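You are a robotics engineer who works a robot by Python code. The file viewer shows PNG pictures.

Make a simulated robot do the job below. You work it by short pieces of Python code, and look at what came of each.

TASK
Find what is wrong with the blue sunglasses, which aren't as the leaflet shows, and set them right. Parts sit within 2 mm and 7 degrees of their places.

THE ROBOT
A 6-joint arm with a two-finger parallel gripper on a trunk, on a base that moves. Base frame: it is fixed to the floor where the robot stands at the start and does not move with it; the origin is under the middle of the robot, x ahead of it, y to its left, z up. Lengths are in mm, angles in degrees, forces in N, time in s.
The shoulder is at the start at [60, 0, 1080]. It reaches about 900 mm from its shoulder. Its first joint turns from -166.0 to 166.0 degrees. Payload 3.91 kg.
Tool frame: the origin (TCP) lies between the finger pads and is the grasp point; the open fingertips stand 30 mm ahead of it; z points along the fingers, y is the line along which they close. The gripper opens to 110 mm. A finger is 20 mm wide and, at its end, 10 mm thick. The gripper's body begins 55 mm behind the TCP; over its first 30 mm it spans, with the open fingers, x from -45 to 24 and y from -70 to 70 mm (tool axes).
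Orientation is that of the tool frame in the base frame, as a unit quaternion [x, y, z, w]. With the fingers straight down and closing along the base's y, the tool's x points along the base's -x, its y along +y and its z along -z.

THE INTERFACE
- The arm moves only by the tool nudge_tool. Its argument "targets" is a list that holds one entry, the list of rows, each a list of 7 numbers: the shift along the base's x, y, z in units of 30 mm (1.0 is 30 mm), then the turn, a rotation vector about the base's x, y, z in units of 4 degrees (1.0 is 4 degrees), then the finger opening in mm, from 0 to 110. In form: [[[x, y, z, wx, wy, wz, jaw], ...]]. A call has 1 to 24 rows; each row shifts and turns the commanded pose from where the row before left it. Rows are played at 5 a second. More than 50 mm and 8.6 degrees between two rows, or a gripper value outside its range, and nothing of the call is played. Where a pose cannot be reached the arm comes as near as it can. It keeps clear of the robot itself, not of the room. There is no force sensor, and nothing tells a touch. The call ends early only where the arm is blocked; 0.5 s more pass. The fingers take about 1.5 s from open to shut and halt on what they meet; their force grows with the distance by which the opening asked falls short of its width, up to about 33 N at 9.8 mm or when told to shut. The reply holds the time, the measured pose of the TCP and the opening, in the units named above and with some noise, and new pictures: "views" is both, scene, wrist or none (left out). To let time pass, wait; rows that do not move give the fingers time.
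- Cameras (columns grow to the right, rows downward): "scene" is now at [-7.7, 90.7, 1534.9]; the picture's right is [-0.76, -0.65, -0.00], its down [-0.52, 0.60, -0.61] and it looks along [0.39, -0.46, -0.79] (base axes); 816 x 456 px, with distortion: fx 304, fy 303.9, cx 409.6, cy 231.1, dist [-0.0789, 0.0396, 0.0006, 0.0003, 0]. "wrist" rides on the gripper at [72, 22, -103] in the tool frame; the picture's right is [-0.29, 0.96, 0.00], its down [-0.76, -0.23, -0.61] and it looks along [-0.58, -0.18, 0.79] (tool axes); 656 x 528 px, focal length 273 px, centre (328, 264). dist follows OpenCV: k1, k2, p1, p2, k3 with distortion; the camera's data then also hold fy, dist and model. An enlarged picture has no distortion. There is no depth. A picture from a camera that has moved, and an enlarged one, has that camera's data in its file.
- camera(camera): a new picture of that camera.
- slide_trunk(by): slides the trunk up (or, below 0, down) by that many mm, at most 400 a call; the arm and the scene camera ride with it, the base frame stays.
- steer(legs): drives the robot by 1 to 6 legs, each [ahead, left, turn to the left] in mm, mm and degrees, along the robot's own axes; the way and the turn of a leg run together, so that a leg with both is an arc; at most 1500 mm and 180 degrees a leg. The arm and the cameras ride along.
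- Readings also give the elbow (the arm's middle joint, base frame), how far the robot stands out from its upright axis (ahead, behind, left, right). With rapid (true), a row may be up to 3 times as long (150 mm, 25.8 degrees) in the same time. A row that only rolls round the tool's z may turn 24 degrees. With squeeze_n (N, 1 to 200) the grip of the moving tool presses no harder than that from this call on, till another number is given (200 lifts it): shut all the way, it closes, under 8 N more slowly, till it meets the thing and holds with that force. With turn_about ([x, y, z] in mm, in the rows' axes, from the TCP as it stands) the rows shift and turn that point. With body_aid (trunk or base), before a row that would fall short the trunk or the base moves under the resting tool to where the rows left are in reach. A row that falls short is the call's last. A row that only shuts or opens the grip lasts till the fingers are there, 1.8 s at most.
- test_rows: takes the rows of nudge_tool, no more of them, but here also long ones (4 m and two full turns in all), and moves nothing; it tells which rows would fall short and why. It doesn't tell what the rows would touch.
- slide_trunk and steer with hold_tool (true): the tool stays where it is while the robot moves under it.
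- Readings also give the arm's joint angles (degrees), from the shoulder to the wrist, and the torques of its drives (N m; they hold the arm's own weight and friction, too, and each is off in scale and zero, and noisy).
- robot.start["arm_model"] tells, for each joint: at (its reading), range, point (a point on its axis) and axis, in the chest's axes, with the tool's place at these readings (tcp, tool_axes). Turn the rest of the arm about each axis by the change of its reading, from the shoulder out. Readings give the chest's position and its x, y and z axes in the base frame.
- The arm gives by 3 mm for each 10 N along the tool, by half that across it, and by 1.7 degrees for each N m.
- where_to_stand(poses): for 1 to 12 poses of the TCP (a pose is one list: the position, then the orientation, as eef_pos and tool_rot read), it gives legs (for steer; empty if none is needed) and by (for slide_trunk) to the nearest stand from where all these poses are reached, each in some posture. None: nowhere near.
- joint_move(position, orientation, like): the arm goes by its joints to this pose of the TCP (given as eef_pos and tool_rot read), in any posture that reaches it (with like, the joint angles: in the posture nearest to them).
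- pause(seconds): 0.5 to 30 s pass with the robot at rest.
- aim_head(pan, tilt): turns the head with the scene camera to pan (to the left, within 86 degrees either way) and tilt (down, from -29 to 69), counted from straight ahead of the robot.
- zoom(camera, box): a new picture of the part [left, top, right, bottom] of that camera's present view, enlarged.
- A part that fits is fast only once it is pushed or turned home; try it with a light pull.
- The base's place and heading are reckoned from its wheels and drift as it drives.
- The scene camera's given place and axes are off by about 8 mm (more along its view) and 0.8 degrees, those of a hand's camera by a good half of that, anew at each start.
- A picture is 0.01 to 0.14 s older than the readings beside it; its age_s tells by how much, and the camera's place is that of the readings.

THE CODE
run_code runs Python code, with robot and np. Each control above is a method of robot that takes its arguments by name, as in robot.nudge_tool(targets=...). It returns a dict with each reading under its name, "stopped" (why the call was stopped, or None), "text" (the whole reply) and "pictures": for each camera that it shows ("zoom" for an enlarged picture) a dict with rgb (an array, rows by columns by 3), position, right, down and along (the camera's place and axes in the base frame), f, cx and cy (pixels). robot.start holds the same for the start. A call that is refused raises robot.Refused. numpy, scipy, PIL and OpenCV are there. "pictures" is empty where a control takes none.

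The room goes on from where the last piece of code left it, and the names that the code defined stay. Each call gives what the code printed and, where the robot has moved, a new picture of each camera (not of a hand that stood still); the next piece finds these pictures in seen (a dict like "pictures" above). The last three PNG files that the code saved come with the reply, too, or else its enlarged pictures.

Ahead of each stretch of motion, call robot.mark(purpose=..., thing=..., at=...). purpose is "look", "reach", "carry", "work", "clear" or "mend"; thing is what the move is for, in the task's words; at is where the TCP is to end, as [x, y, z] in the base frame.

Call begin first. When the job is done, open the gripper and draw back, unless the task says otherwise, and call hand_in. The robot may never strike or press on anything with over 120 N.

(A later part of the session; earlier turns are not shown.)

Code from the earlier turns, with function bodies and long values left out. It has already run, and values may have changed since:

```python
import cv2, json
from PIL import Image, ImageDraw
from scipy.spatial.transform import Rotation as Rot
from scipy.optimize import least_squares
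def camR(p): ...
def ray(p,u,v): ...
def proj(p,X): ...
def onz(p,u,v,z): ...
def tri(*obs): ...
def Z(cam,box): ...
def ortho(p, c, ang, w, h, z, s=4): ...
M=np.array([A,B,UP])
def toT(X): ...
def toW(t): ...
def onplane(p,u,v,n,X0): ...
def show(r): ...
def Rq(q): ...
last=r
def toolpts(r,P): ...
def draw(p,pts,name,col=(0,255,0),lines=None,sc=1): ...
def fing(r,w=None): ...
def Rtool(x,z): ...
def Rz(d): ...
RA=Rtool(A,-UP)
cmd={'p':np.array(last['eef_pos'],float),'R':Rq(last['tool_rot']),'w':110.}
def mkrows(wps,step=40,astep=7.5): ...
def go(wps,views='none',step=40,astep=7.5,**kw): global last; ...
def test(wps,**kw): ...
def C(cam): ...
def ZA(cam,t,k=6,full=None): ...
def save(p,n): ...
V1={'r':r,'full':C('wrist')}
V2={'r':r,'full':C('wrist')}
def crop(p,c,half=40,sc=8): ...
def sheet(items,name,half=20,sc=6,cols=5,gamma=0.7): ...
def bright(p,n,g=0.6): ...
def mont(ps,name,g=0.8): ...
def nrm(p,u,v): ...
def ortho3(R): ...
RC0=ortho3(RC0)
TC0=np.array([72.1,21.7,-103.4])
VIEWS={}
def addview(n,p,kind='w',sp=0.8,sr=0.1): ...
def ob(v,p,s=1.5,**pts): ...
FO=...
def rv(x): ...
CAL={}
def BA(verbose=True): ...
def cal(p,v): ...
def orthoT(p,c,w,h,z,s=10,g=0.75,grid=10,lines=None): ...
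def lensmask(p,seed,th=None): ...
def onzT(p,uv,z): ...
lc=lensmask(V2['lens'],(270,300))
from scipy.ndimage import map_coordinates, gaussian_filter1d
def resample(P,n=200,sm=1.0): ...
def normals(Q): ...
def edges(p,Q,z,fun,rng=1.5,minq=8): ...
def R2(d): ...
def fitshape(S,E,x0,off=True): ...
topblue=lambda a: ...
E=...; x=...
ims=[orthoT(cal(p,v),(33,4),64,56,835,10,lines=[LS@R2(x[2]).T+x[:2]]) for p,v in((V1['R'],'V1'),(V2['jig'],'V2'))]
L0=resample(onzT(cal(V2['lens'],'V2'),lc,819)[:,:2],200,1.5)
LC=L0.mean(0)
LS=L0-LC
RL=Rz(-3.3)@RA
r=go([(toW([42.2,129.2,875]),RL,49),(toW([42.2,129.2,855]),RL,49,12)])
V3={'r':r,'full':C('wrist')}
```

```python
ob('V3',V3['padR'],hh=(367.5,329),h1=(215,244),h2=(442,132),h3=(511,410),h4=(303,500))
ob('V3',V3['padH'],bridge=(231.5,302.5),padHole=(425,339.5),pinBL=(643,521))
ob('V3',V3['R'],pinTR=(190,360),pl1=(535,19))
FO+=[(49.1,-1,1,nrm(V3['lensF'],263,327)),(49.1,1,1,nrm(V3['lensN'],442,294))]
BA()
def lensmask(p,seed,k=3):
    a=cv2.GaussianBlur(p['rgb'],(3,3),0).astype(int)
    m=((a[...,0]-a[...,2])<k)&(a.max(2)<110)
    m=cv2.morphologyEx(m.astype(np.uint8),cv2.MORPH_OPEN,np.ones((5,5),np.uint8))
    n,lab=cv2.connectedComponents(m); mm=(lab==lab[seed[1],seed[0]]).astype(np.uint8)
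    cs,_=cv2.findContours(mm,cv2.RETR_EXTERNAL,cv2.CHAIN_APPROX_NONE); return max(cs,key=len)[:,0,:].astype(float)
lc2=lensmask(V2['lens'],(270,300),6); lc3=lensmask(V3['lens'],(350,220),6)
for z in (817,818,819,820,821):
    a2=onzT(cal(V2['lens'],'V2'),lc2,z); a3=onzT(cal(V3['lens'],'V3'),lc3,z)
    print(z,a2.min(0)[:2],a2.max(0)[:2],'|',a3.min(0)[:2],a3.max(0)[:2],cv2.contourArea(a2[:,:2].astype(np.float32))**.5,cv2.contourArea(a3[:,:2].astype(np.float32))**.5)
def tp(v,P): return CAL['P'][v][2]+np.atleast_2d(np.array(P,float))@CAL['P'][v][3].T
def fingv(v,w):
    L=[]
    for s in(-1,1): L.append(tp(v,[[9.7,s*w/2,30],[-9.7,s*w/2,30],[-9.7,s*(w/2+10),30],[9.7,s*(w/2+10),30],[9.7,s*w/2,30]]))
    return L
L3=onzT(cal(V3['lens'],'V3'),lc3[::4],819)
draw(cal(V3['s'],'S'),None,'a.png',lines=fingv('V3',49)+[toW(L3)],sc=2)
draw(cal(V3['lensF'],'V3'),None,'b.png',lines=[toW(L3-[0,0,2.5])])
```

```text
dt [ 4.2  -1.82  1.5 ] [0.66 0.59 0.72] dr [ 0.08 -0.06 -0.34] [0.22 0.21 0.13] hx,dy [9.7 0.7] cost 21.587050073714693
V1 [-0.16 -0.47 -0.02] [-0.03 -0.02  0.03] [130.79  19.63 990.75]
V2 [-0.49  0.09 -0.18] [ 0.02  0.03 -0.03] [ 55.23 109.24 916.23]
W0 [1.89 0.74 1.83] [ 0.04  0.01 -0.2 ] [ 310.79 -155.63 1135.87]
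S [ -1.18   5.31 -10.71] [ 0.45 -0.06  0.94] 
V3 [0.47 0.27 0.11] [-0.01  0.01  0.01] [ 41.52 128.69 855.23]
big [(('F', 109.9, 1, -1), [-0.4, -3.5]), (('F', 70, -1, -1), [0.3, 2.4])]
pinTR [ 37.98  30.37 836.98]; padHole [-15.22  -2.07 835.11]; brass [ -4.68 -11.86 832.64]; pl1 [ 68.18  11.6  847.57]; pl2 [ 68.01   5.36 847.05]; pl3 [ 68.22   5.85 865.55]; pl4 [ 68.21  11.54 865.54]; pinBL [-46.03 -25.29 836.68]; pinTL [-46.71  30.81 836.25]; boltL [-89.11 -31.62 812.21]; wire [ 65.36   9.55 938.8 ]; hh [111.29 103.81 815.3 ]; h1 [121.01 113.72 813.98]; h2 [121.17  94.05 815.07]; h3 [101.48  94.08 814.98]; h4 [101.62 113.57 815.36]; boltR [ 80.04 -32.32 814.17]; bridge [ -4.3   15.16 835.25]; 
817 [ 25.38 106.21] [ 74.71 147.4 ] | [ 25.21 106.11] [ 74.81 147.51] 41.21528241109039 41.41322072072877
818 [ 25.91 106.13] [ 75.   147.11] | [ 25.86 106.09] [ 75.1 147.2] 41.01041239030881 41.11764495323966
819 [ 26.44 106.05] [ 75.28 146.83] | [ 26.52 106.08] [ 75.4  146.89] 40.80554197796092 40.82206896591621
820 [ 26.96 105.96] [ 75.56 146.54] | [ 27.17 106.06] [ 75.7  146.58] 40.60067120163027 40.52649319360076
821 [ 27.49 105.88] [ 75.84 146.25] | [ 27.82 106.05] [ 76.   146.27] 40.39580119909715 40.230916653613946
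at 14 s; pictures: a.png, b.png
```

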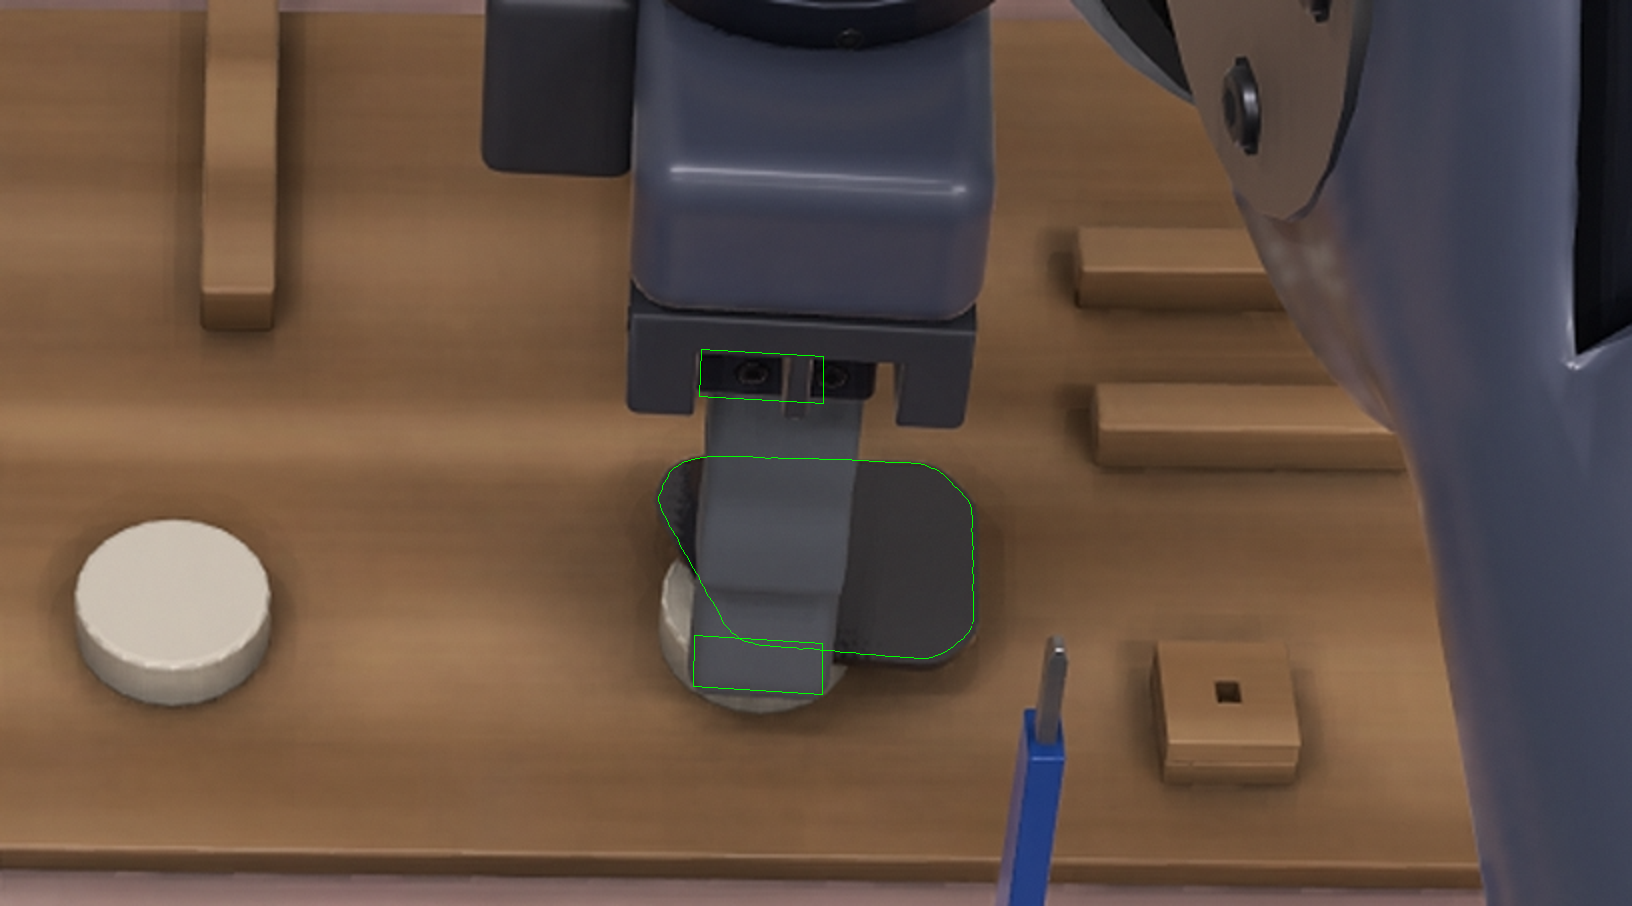

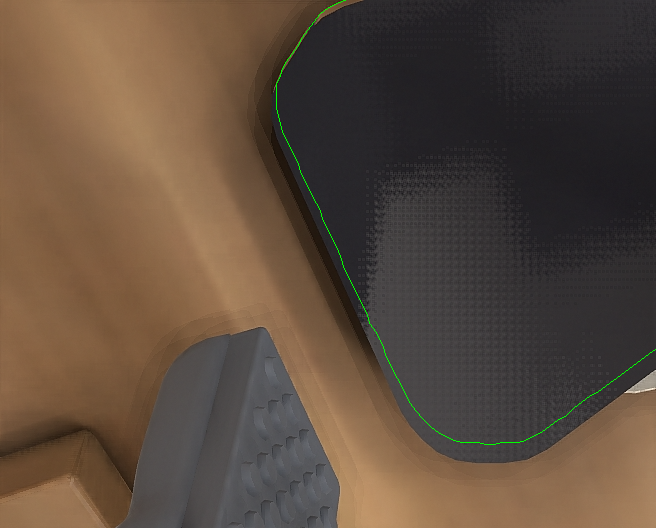

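```python
p=cal(V3['lensR'],'V3')
L3=onzT(cal(V3['lens'],'V3'),lc3,819.1)
sel=L3[(L3[:,0]>73.5)&(L3[:,1]>118)&(L3[:,1]<132)]
zs=np.arange(1.0,-4.1,-0.25)
for z in zs:
    uv=proj(p,toW(sel+[0,0,z])); print(z,[round(float(map_coordinates(p['rgb'][...,c].astype(float),[uv[:,1],uv[:,0]],order=1).mean())) for c in range(3)],end='; ')
print()
print(toT(CAL['P']['V3'][2]),toT(cmd['p']))
```

```text
1.0 [42, 40, 42]; 0.75 [43, 40, 43]; 0.5 [42, 40, 42]; 0.25 [43, 40, 43]; 0.0 [43, 40, 42]; -0.25 [43, 39, 41]; -0.5 [46, 39, 38]; -0.75 [62, 50, 42]; -1.0 [80, 62, 49]; -1.25 [86, 65, 48]; -1.5 [85, 63, 45]; -1.75 [86, 63, 44]; -2.0 [86, 64, 45]; -2.25 [85, 64, 45]; -2.5 [82, 61, 44]; -2.75 [75, 56, 40]; -3.0 [71, 53, 38]; -3.25 [74, 57, 42]; -3.5 [72, 54, 39]; -3.75 [73, 56, 41]; -4.0 [73, 56, 41]; 
[ 41.52 128.69 855.23] [ 42.2 129.2 855. ]
at 14 s; pictures: none, as the robot has not moved
```

```python
def rel(d,R=None,w=None,step=None):
    wp=[cmd['p']+np.array(d,float)@M,R,w]
    return tuple(wp+([step] if step else []))
r=go([rel([0,-1.1,-7.9],step=4)])
r=go([(None,None,0)],squeeze_n=6)
V4={'r':r,'full':C('wrist')}
for n,t,k in [('lens',[50,128,819],3),('lensN',[48,110,819],6),('lensF',[48,146,819],6),('padR',[112,104,815],4),('R',[35,4,835],4),('padH',[-8,5,835],6)]:
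    V4[n]=ZA('wrist',t,k,V4['full'])
V4['s']=Z('scene',[400,228,480,273])
mont([V4['lensF'],V4['lensN']],'a.png',0.7); mont([V4['padR'],V4['padH']],'b.png'); bright(V4['s'],'c.png',0.8)
```

```text
t 14.8 stopped None T [ 42.12 127.26 848.  ] err [-0.08 -0.84  0.9 ] rot err [ 0.1  -0.05 -0.11] w 49.2
t 16.0 stopped None T [ 42.45 127.01 848.1 ] err [ 0.25 -1.09  1.  ] rot err [-0.1  -0.2  -0.11] w 38.5
at 16 s; pictures: scene, wrist, a.png, b.png, c.png
```

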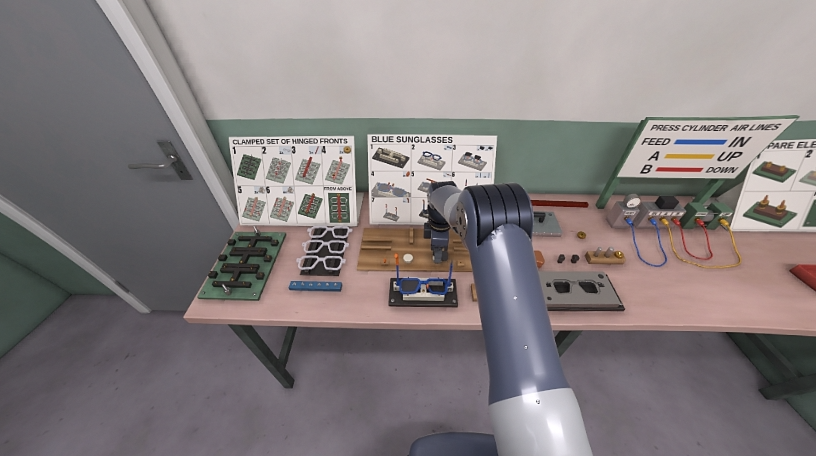

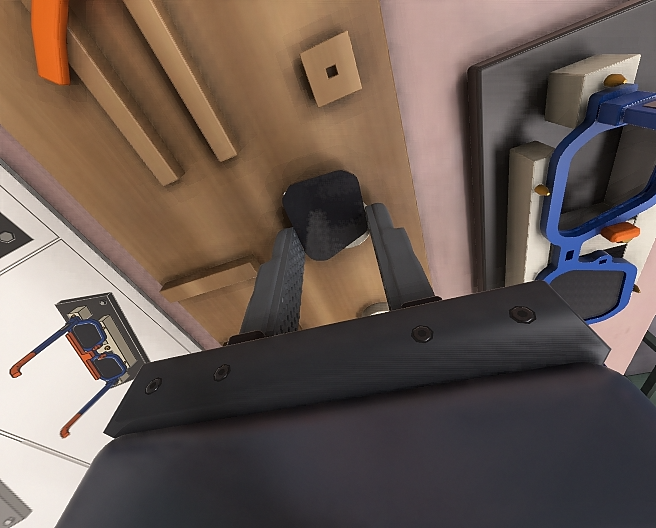

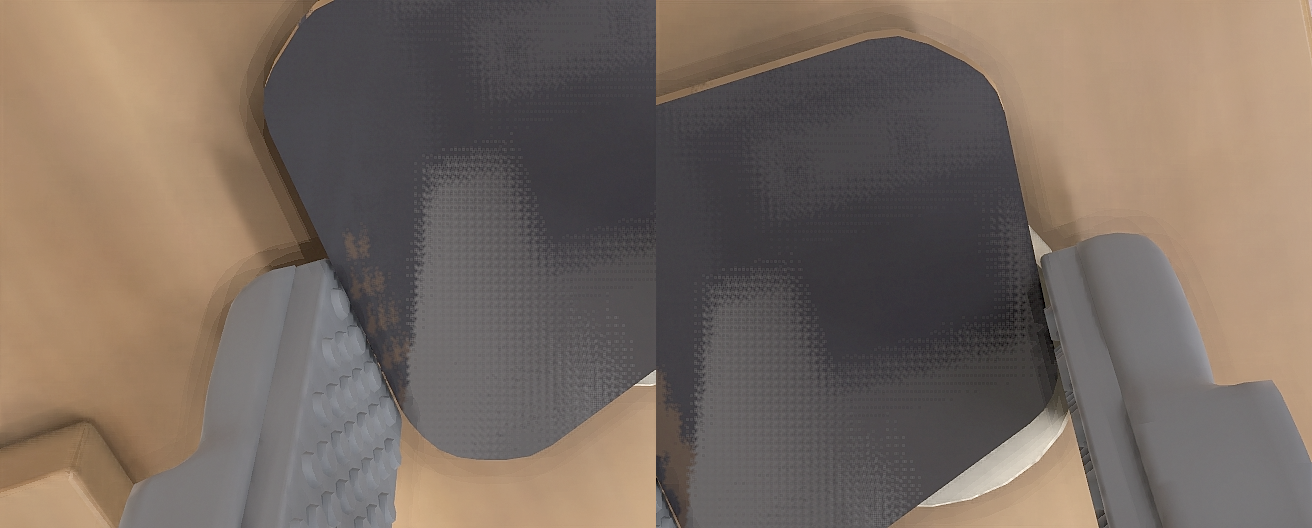

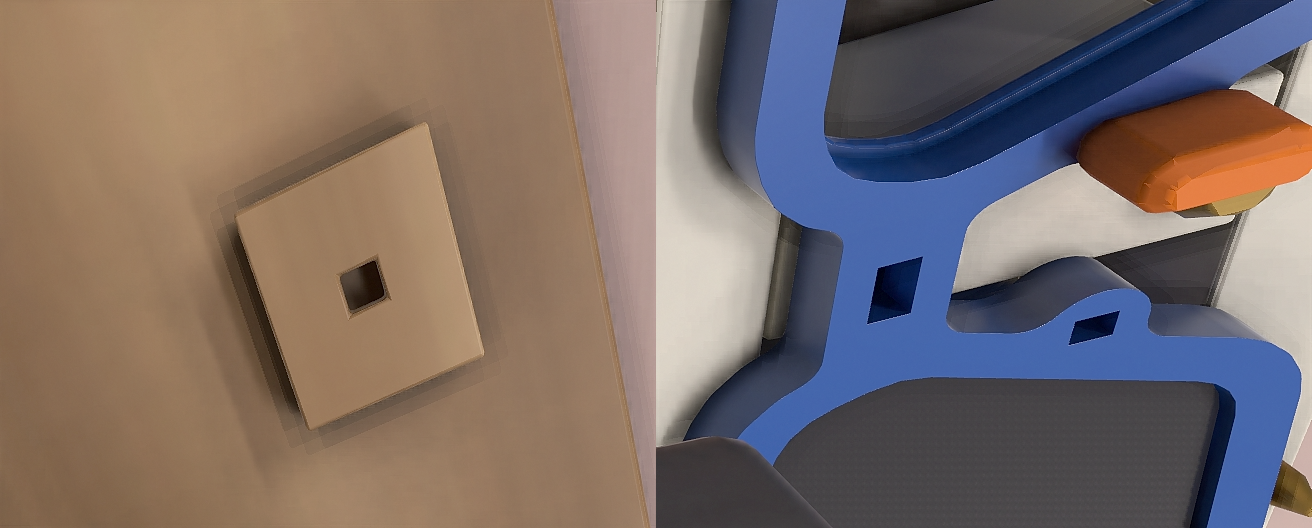

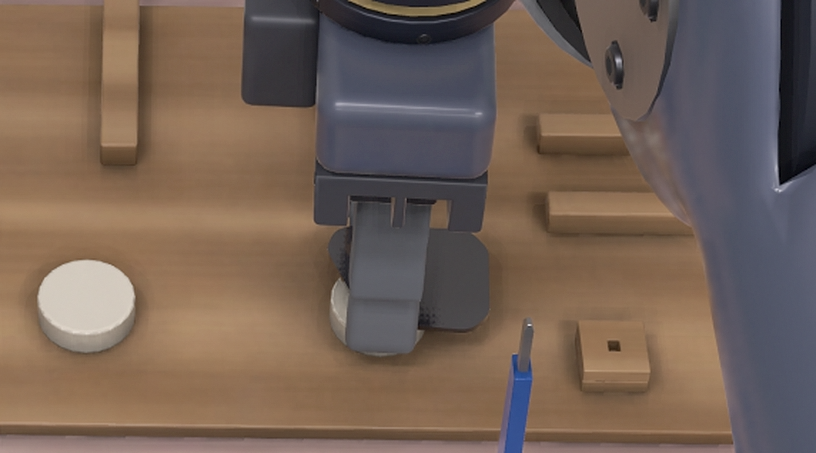

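```python
addview('V4',V4['full'])
ob('V4',V4['padR'],hh=(364.5,287),h1=(237,214),h2=(427,122),h3=(483,354),h4=(309,429))
ob('V4',V4['padH'],bridge=(238.5,290),padHole=(438.5,328))
BA()
# lens shape from V3, sub-pixel
fl=lambda a:np.clip(a[...,0]-a[...,2],-3,18)+np.clip(a.max(2)-110,0,20)
L0=resample(onzT(cal(V3['lens'],'V3'),lc3,819.1)[:,:2],200,1.0)
E=edges(cal(V3['lens'],'V3'),L0,819.1,fl,0.7,5); print(len(E))
L0=resample(E[:,1:],200,0.8); LC=L0.mean(0); LS=L0-LC; print(LC,L0.min(0),L0.max(0))
from scipy.spatial import cKDTree
def edge_uv(p,P3,N3,fun,rng=1.2,minq=5):
    ts=np.arange(-rng,rng+1e-6,0.04); out=[]; img=cv2.GaussianBlur(fun(p['rgb'].astype(np.float32)),(0,0),0.8); H,W=img.shape
    for i,(q,n) in enumerate(zip(P3,N3)):
        uv=proj(p,q+ts[:,None]*n)
        if uv.min()<2 or uv[:,0].max()>W-3 or uv[:,1].max()>H-3: continue
        g=gaussian_filter1d(map_coordinates(img,[uv[:,1],uv[:,0]],order=1),2,order=1,mode='nearest')*10; k=np.argmax(g)
        if g[k]>minq and 2<k<len(ts)-3: out.append((i,*uv[k]))
    return np.array(out)
def pose_pts(S,x):
    R=rv(x[3:6]); P=np.c_[S,np.zeros(len(S))]@R.T+x[:3]; N=np.c_[normals(S),np.zeros(len(S))]@R.T
    return toW(P),N@M
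def fit6(p,S,x0,fun,use=None,prior=(5,5,2,3,3,5),its=4,minq=5,off=0):
    x=np.array(x0,float)
    for it in range(its):
        P,N=pose_pts(S,x); E=edge_uv(p,P,N,fun,1.5 if it==0 else 0.6,minq); idx=E[:,0].astype(int)
        if use is not None: E=E[use[idx]]; idx=E[:,0].astype(int)
        def f(x):
            P,N=pose_pts(S,x); P=P+off*N; uv=proj(p,P[idx]); tg=proj(p,np.roll(P,-1,0)[idx])-proj(p,np.roll(P,1,0)[idx]); tg/=np.linalg.norm(tg,axis=1)[:,None]
            d=E[:,1:]-uv; return np.r_[d[:,0]*tg[:,1]-d[:,1]*tg[:,0],(x-x0)/np.array(prior)]
        r=least_squares(f,x,loss='cauchy',f_scale=0.7); x=r.x
    e=f(x)[:-6]; return x,float(np.mean(np.abs(e)<1)),len(e),np.sqrt(np.diag(np.linalg.inv(r.jac.T@r.jac)))
print(fit6(cal(V3['lens'],'V3'),LS,[*LC,819.1,0,0,0],fl))
print(fit6(cal(V2['lens'],'V2'),LS,[*LC,819.1,0,0,0],fl))
useL=~((LS[:,0]<1)&(LS[:,0]>-21)&(np.abs(LS[:,1])>14))
xl=fit6(cal(V4['lens'],'V4'),LS,[*LC,819.1,0,0,0],fl,useL); print(xl)
draw(cal(V4['lens'],'V4'),None,'a.png',lines=[pose_pts(LS,xl[0])[0]]+fingv('V4',38.5),sc=2)
```

```text
dt [ 4.11 -1.96  1.45] [0.63 0.56 0.72] dr [ 0.03 -0.1  -0.35] [0.21 0.2  0.12] hx,dy [9.69 0.69] cost 23.77897151966078
V1 [-0.14 -0.58 -0.03] [-0.03 -0.02  0.03] [130.8   19.52 990.74]
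V2 [-0.46 -0.14 -0.26] [ 0.02  0.03 -0.01] [ 55.26 109.01 916.15]
W0 [1.97 0.88 1.78] [ 0.05 -0.   -0.2 ] [ 310.87 -155.48 1135.82]
S [ -0.92   6.02 -10.68] [ 0.4  -0.08  0.98] 
V3 [ 0.52 -0.02  0.02] [-0.01  0.01  0.04] [ 41.57 128.4  855.14]
V4 [-0.13  0.6   0.19] [-0.   -0.01 -0.05] [ 42.14 127.98 847.53]
big [(('F', 109.9, 1, -1), [-0.4, -3.6]), (('F', 70, -1, -1), [0.3, 2.4])]
pinTR [ 38.11  30.1  836.98]; padHole [-15.    -2.35 835.18]; brass [ -4.49 -12.13 832.68]; pl1 [ 68.31  11.36 847.59]; pl2 [ 68.14   5.12 847.06]; pl3 [ 68.34   5.63 865.57]; pl4 [ 68.33  11.32 865.56]; pinBL [-45.78 -25.56 836.73]; pinTL [-46.53  30.51 836.21]; boltL [-88.85 -31.93 812.22]; wire [ 65.44   9.4  938.81]; hh [111.33 103.59 815.12]; h1 [121.1  113.44 813.99]; h2 [121.22  93.81 814.94]; h3 [101.54  93.86 814.75]; h4 [101.63 113.39 815.06]; boltR [ 80.21 -32.56 814.24]; bridge [ -4.13  14.86 835.23]; 
200
[ 52.28 127.52] [ 26.6  105.76] [ 75.54 146.7 ]
(array([ 52.31, 127.5 , 819.17,   0.02,  -0.01,  -0.01]), 0.9899497487437185, 199, array([0.06, 0.03, 0.15, 0.25, 0.19, 0.11]))
(array([ 52.31, 127.39, 819.31,  -0.01,  -0.1 ,   0.09]), 0.985, 200, array([0.09, 0.05, 0.24, 0.29, 0.23, 0.12]))
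(array([ 52.39, 128.39, 819.  ,   0.04,   0.1 ,   0.16]), 1.0, 143, array([0.07, 0.04, 0.16, 0.29, 0.2 , 0.18]))
at 16 s; pictures: a.png
```

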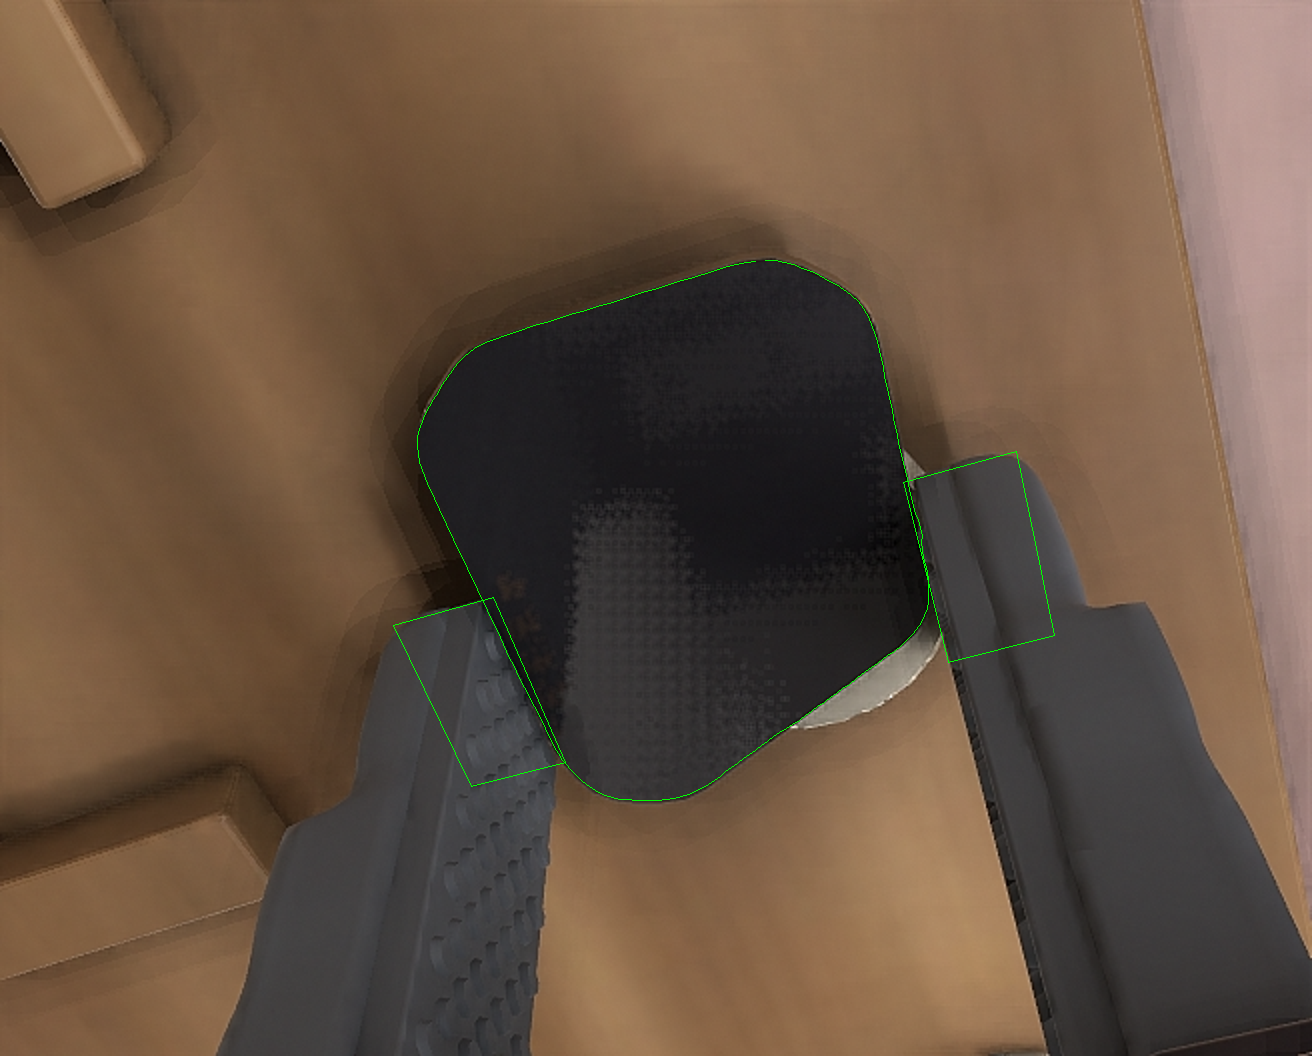

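```python
def fitrim(v,ps,x,z=835.2):
    for it in range(3):
        E=np.vstack([edges(cal(p,v),LS@R2(x[2]).T+x[:2],z,topblue,1.2 if it==0 else 0.8,20) for p in ps]); x,fr,n=fitshape(LS,E,x)
    print(v,x,fr,n); return x
x0=np.array([33.8,3.6,0.2,0.3])
rs=[fitrim('V1',[V1['R']],x0),fitrim('V2',[V2['jig'],V2['padH']],x0),fitrim('V3',[V3['R']],x0),fitrim('V4',[V4['R']],x0)]
RIM=np.mean(rs,0); print(RIM)
d=RIM[:2]-xl[0][:2]; dyaw=RIM[2]-xl[0][5]; print(d,dyaw)
tgt=toT(cmd['p'])+[d[0],d[1],835.2-817.5]; print(tgt)
robot.mark(purpose='carry',thing='right lens',at=toW(tgt).tolist())
c0=toT(cmd['p'])
r=go([(toW(c0+[0,0,10]),None,None,5),(toW(c0+[-8,-15,34]),None,None,20),(toW([tgt[0]-3,60,890]),None,None,30),(toW([tgt[0]-1,tgt[1]+6,886]),Rz(dyaw)@cmd['R'],None,30),(toW(tgt+[0,0,12]),None,None,12),(toW(tgt+[0,0,4]),None,None,8)])
def grab(name,spec,scene=None):
    V={'r':last,'full':C('wrist'),'cmd':toT(cmd['p'])}
    for n,t,k in spec: V[n]=ZA('wrist',t,k,V['full'])
    if scene: V['s']=Z('scene',scene)
    addview(name,V['full']); return V
SPEC=[('lens',[34,4,838],2.6),('pin',[38,30,837],6),('pinB',[38,-25,837],6),('padH',[-8,5,835],6),('boltR',[80,-32,814],6),('pl',[68,8,856],4),('padR',[112,104,815],5),('wire',[65,9,935],4)]
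V5=grab('V5',SPEC,[385,250,465,305])
bright(V5['lens'],'a.png',0.7); mont([V5['boltR'],V5['padR']],'b.png'); mont([V5['pl'],V5['padH']],'c.png')
```

```text
V1 [33.89  3.2   0.17  0.42] 0.8571428571428571 161
V2 [33.87  3.33  0.68  0.41] 0.8427947598253275 229
V3 [34.02  3.16 -0.15  0.44] 0.9173553719008265 121
V4 [34.08  3.17 -0.02  0.46] 0.9607843137254902 102
[33.96  3.22  0.17  0.43]
[ -18.43 -125.18] 0.0031354450583240268
[ 23.77   2.92 864.8 ]
t 18.4 stopped None T [ 24.06   1.86 869.4 ] err [ 0.29 -1.06  0.6 ] rot err [-0.1  -0.2  -0.12] w 39.2
at 18 s; pictures: scene, wrist, a.png, b.png, c.png
```

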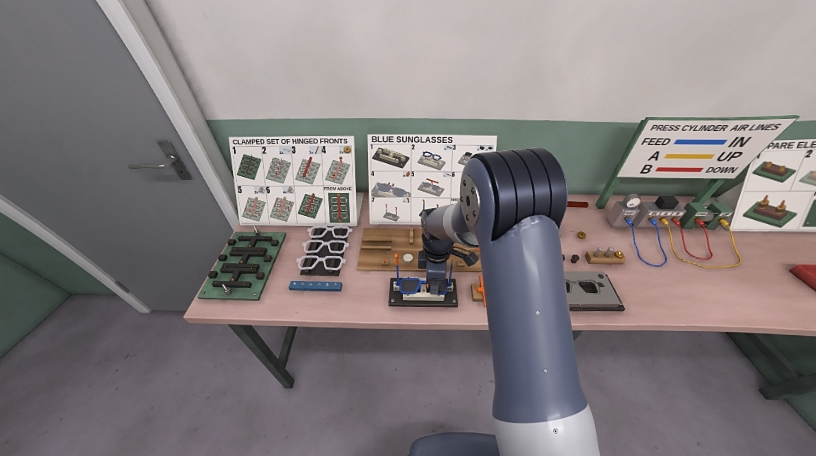

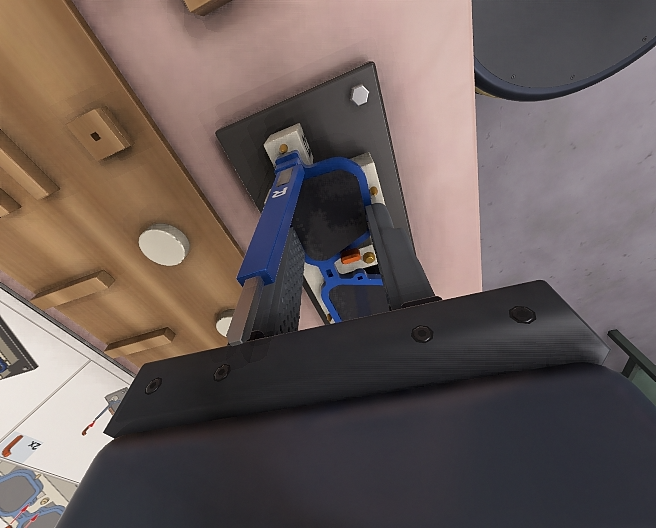

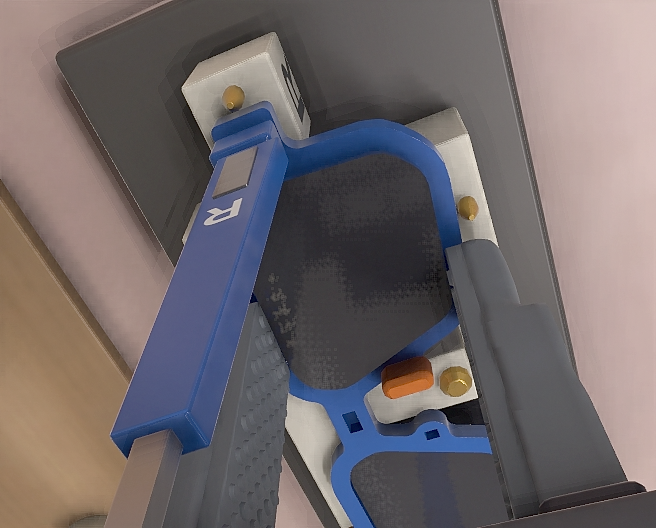

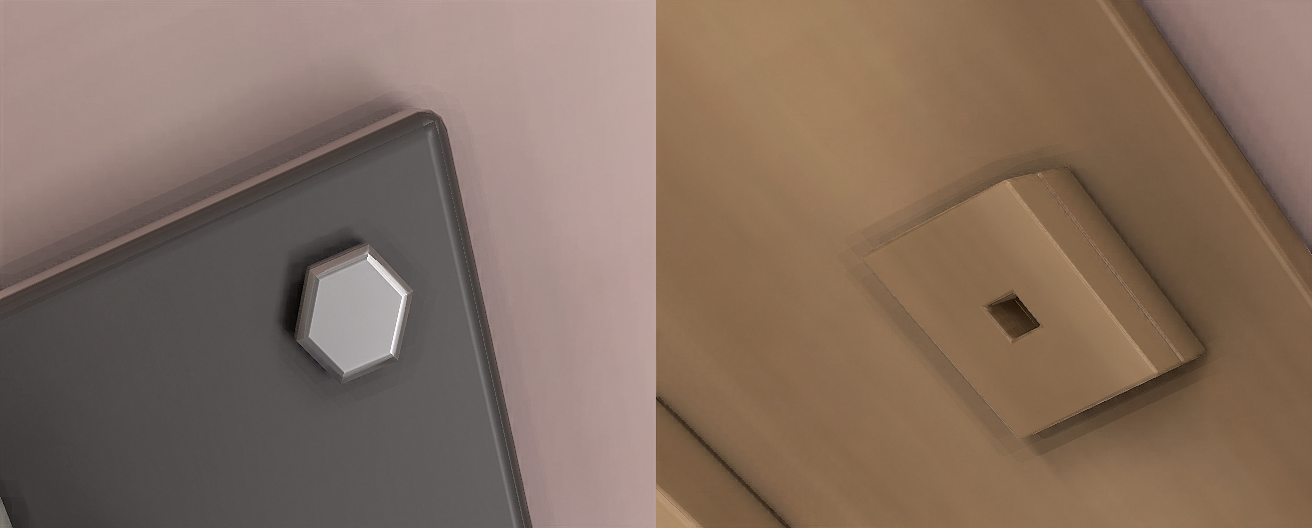

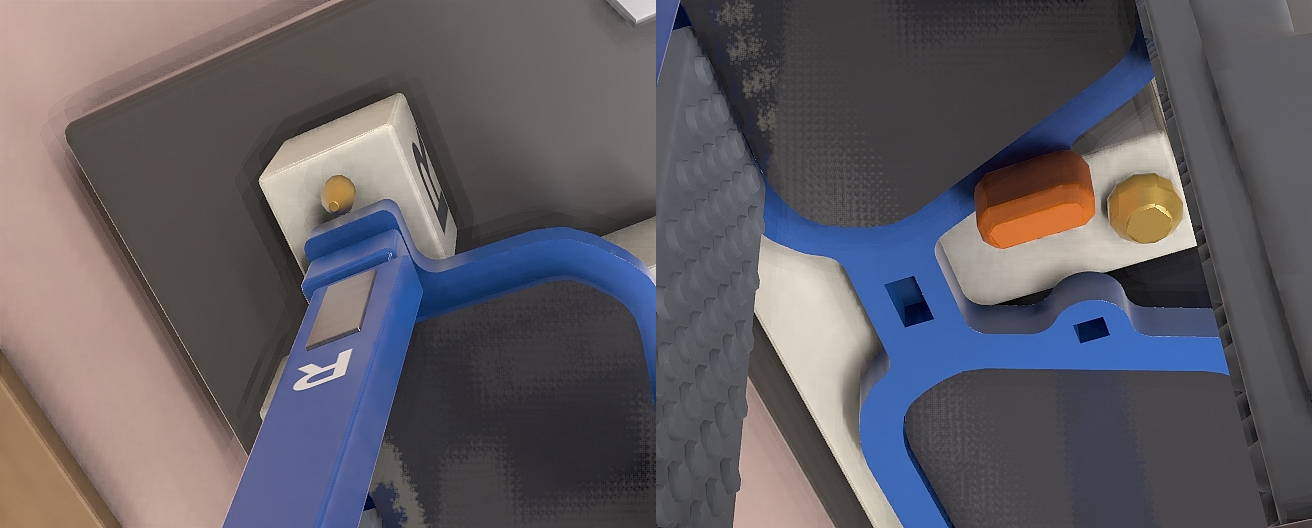

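```python
ob('V5',V5['boltR'],boltR=(357,315)); ob('V5',V5['padR'],hh=(357.5,316))
ob('V5',V5['pl'],pl1=(329,287),pl2=(375,268),pl3=(361,330),pl4=(307,348),pinR=(333,206))
ob('V5',V5['padH'],bridge=(253.5,301.5),padHole=(435.5,330),brass=(492,225))
BA()
V5['l4']=ZA('wrist',[33,1,840],3.6,V5['full'])
fb_=lambda a:np.clip(a[...,2]-a[...,0],0,45)
useB=~((LS[:,1]>8)&(LS[:,0]>-19))&~((LS[:,0]<1)&(LS[:,0]>-16)&(LS[:,1]<-14))
xh=fit6(cal(V5['l4'],'V5'),LS,[33.96,3.2,840.7,0,0,0.16],fb_,useB); print(xh)
def intool(v,t): return CAL['P'][v][3].T@(toW(t)-CAL['P'][v][2])
print('in hand',intool('V4',xl[0][:3]),intool('V5',xh[0][:3]))
rs=[fitrim('V1',[V1['R']],x0),fitrim('V2',[V2['jig'],V2['padH']],x0),fitrim('V3',[V3['R']],x0),fitrim('V4',[V4['R']],x0)]
RIM=np.mean(rs,0); print(RIM)
rimP=toW(np.c_[(LS+0.43*normals(LS))@R2(RIM[2]).T+RIM[:2],np.full(200,835.2)])
draw(cal(V5['l4'],'V5'),None,'a.png',lines=[pose_pts(LS,xh[0])[0],rimP],sc=2); save(V5['s'],'b.png')
```

```text
dt [ 4.15 -2.    1.45] [0.62 0.52 0.71] dr [ 0.04 -0.11 -0.36] [0.2  0.18 0.12] hx,dy [9.69 0.69] cost 31.085945059112834
V1 [-0.16 -0.4  -0.04] [-0.02 -0.   -0.  ] [130.79  19.7  990.73]
V2 [-0.4  -0.03 -0.17] [ 0.01  0.04 -0.02] [ 55.32 109.11 916.24]
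W0 [1.78 1.17 1.59] [ 0.04  0.01 -0.24] [ 310.68 -155.19 1135.63]
S [ -0.64   7.31 -11.53] [ 0.39 -0.05  0.93] 
V3 [0.57 0.02 0.18] [-0.01  0.02  0.04] [ 41.62 128.45 855.3 ]
V4 [-0.09  0.65  0.36] [-0.01 -0.01 -0.05] [ 42.18 128.02 847.69]
V5 [-0.1  -0.39 -0.39] [ 0.01 -0.04  0.04] [ 25.58   1.8  868.9 ]
big [(('F', 109.9, 1, -1), [-0.5, -3.6]), (('F', 70, -1, -1), [0.3, 2.4]), (('V1', 'pl2'), [-2.1, -0.5]), (('V5', 'brass'), [0.4, -2.1])]
pinTR [ 38.28  30.27 837.39]; pinR [ 74.41   9.68 838.19]; padHole [-14.76  -2.15 835.57]; brass [ -4.24 -11.71 833.51]; pl1 [ 68.48  11.58 847.97]; pl2 [ 68.64   5.71 848.2 ]; pl3 [ 68.27   5.69 865.66]; pl4 [ 68.42  11.48 865.83]; pinBL [-45.46 -25.29 837.2 ]; pinTL [-46.2   30.72 836.71]; boltL [-88.49 -31.6  812.82]; wire [ 65.57   9.6  939.02]; hh [111.37 103.64 815.46]; h1 [121.13 113.48 814.3 ]; h2 [121.25  93.86 815.26]; h3 [101.6   93.92 815.1 ]; h4 [101.7  113.42 815.4 ]; boltR [ 80.24 -32.36 814.63]; bridge [ -3.93  15.02 835.59]; 
(array([ 36.17,   2.15, 840.83,   0.3 ,   0.01,   0.35]), 0.9629629629629629, 108, array([0.37, 0.07, 0.86, 0.33, 0.84, 0.28]))
in hand [10.12 -0.98 28.71] [10.38 -0.97 28.13]
V1 [33.75  3.42  0.13  0.43] 0.8509316770186336 161
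V2 [33.81  3.34  0.7   0.44] 0.8878923766816144 223
V3 [33.93  3.03 -0.13  0.49] 0.9411764705882353 119
V4 [33.98  3.02  0.04  0.51] 0.97 100
[33.87  3.2   0.18  0.46]
at 18 s; pictures: a.png, b.png
```

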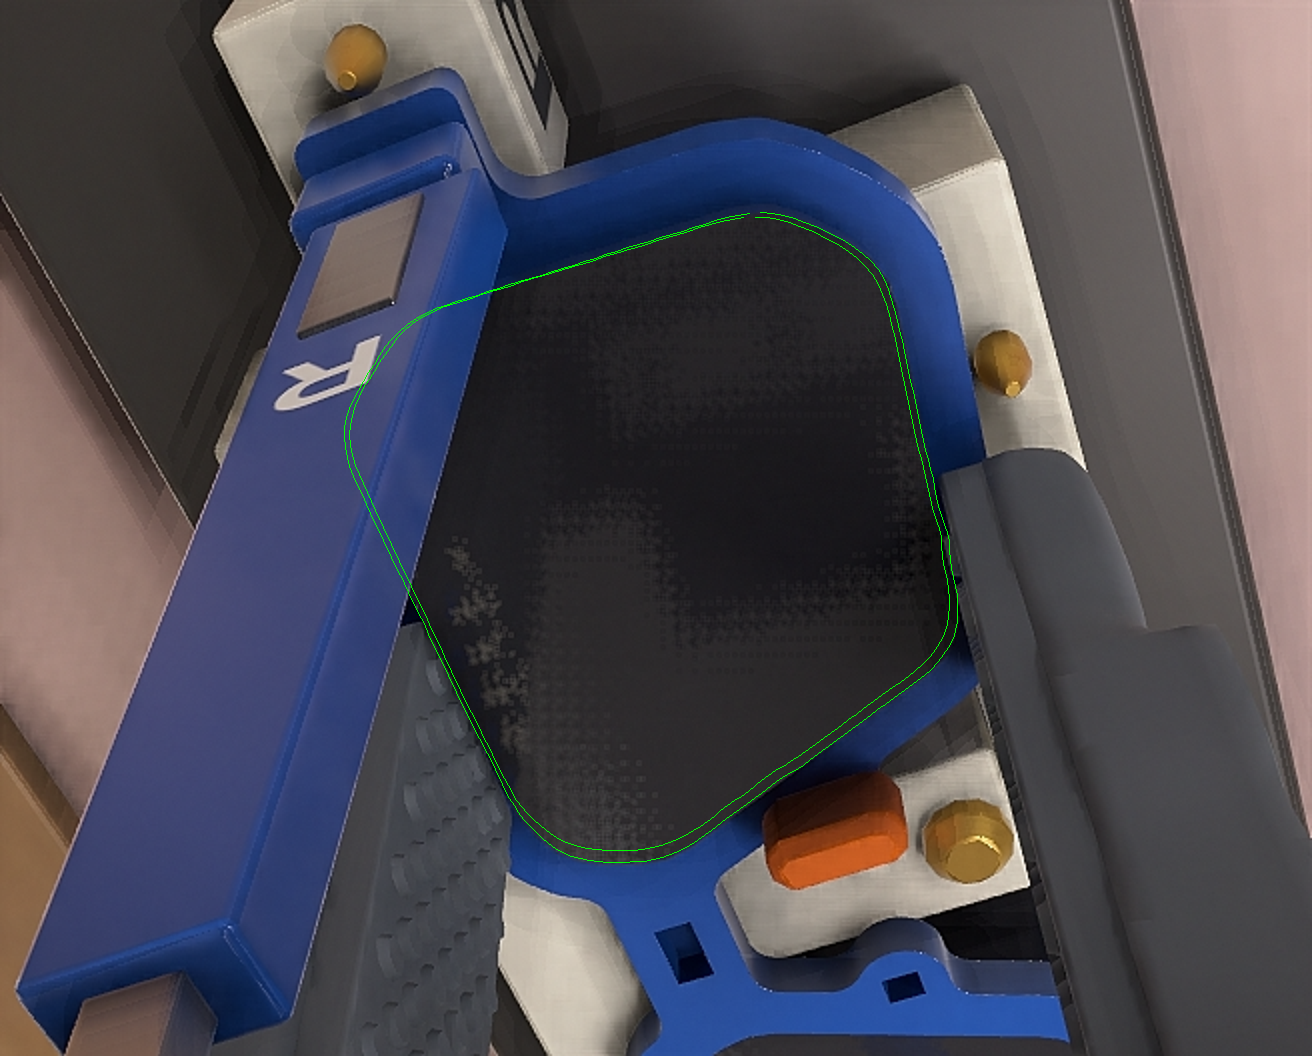

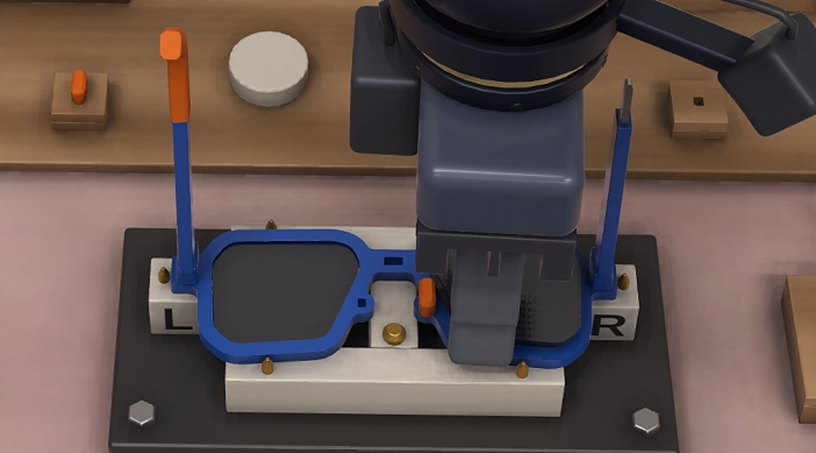

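```python
ZR=835.6
rs=[fitrim('V1',[V1['R']],x0,ZR),fitrim('V2',[V2['jig'],V2['padH']],x0,ZR),fitrim('V3',[V3['R']],x0,ZR),fitrim('V4',[V4['R']],x0,ZR)]
RIM=np.mean(rs,0); print(RIM)
xl=fit6(cal(V4['lens'],'V4'),LS,xl[0],fl,useL); LH=intool('V4',xl[0][:3]); print(xl,LH)
REF={}
def ref(v,p,**pts):
    for k,uv in pts.items(): REF.setdefault(k,[]).append((v,p,uv))
ref('V5',V5['boltR'],boltR=(357,315)); ref('V5',V5['padR'],hh=(357.5,316)); ref('V5',V5['padH'],bridge=(253.5,301.5),padHole=(435.5,330),brass=(492,225))
ref('V5',V5['pl'],pinR=(333,206))
def setpred(name):
    V=VIEWS[name]; Rt=V['R'].T@RC0; tcp=V['pos']-Rt@TC0
    CAL['P'][name]=(tcp+Rt@(TC0+CAL['dt']),CAL['RC']@Rt.T,tcp,Rt)
def track(name,full,keys,half=30,search=45,minq=0.8,k=6):
    setpred(name); out={}
    for key in keys:
        X=CAL['X'][key]; uv=proj(cal(full,name),X)[0]
        if not(5<uv[0]<650 and 5<uv[1]<520): continue
        H,W=full['rgb'].shape[:2]; w,h=W/k,H/k; l=min(max(uv[0]-w/2,0),W-w); t_=min(max(uv[1]-h/2,0),H-h)
        p=Z('wrist',[int(l),int(t_),int(l+w),int(t_+h)]); pc=cal(p,name); uv=proj(pc,X)[0]
        best=None
        for v,rp,ruv in REF[key]:
            rc=cal(rp,v); X0=onz(rc,*ruv,X[2]); q=X0+np.array([[0,0,0],[3,0,0],[0,3,0],[3,3,0]])
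            a=proj(rc,q); b=proj(pc,q); b=b-b[0]+half
            Hm=cv2.getPerspectiveTransform(a.astype(np.float32),b.astype(np.float32))
            T=cv2.warpPerspective(rp['rgb'],Hm,(2*half+1,2*half+1),flags=cv2.INTER_CUBIC,borderMode=cv2.BORDER_REPLICATE)
            S=half+search; u0,v0=int(round(uv[0])),int(round(uv[1]))
            I=cv2.copyMakeBorder(p['rgb'],S+50,S+50,S+50,S+50,cv2.BORDER_REPLICATE)[v0+50:v0+50+2*S+1,u0+50:u0+50+2*S+1]
            m=cv2.matchTemplate(I,T,cv2.TM_CCOEFF_NORMED); _,q_,_,(i,j)=cv2.minMaxLoc(m)
            if 0<i<2*search and 0<j<2*search and (best is None or q_>best[0]):
                di=(m[j,i-1]-m[j,i+1])/(2*(m[j,i-1]-2*m[j,i]+m[j,i+1])); dj=(m[j-1,i]-m[j+1,i])/(2*(m[j-1,i]-2*m[j,i]+m[j+1,i]))
                best=(q_,(u0-search+i+di,v0-search+j+dj))
        if best and best[0]>minq: ob(name,p,1.0,**{key:best[1]}); out[key]=round(best[0],2)
    print('tracked',out); BA(False); print(name,'TCP',toT(CAL['P'][name][2]),'cmd',toT(cmd['p']),'rot',M@Rot.from_matrix(CAL['P'][name][3]@cmd['R'].T).as_rotvec(degrees=True))
now=toT(tp('V5',LH)[0]); d=RIM[:2]-now[:2]; print(now,d)
r=go([rel([d[0],d[1],-1.6])])
V6=grab('V6',[('l4',[33,1,838],3.6)],[385,250,465,305])
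track('V6',V6['full'],['boltR','hh','bridge','padHole','brass','pinR'])
now=toT(tp('V6',LH)[0]); print('lens now',now,RIM[:2]-now[:2],'rim z',toT(CAL['X']['bridge']))
rimP=toW(np.c_[(LS+0.43*normals(LS))@R2(RIM[2]).T+RIM[:2],np.full(200,ZR)])
draw(cal(V6['l4'],'V6'),None,'a.png',lines=[pose_pts(LS,np.r_[now,0,0,0.2])[0][::1]],sc=2)
```

```text
V1 [34.02  3.42  0.15  0.4 ] 0.8282208588957055 163
V2 [34.03  3.53  0.66  0.39] 0.8614718614718615 231
V3 [34.19  3.37 -0.06  0.42] 0.8809523809523809 126
V4 [34.25  3.37  0.12  0.44] 0.9369369369369369 111
[34.12  3.42  0.21  0.41]
(array([ 52.44, 128.44, 819.18,   0.01,   0.11,   0.17]), 1.0, 143, array([0.07, 0.04, 0.16, 0.29, 0.2 , 0.18])) [10.16 -1.03 28.53]
[ 35.95   2.22 840.43] [-1.83  1.2 ]
t 18.8 stopped None T [ 20.72   3.26 867.4 ] err [-1.22 -0.86  0.2 ] rot err [-0.   -0.26 -0.22] w 39.2
tracked {'boltR': 0.94, 'hh': 0.97, 'bridge': 0.98, 'padHole': 0.97, 'pinR': 0.95}
V6 TCP [ 22.78   4.07 866.96] cmd [ 21.94   4.12 867.2 ] rot [ 0.03 -0.33  0.07]
lens now [ 33.14   4.54 838.49] [ 0.98 -1.12] rim z [ -4.25  15.14 835.13]
at 19 s; pictures: scene, wrist, a.png
```

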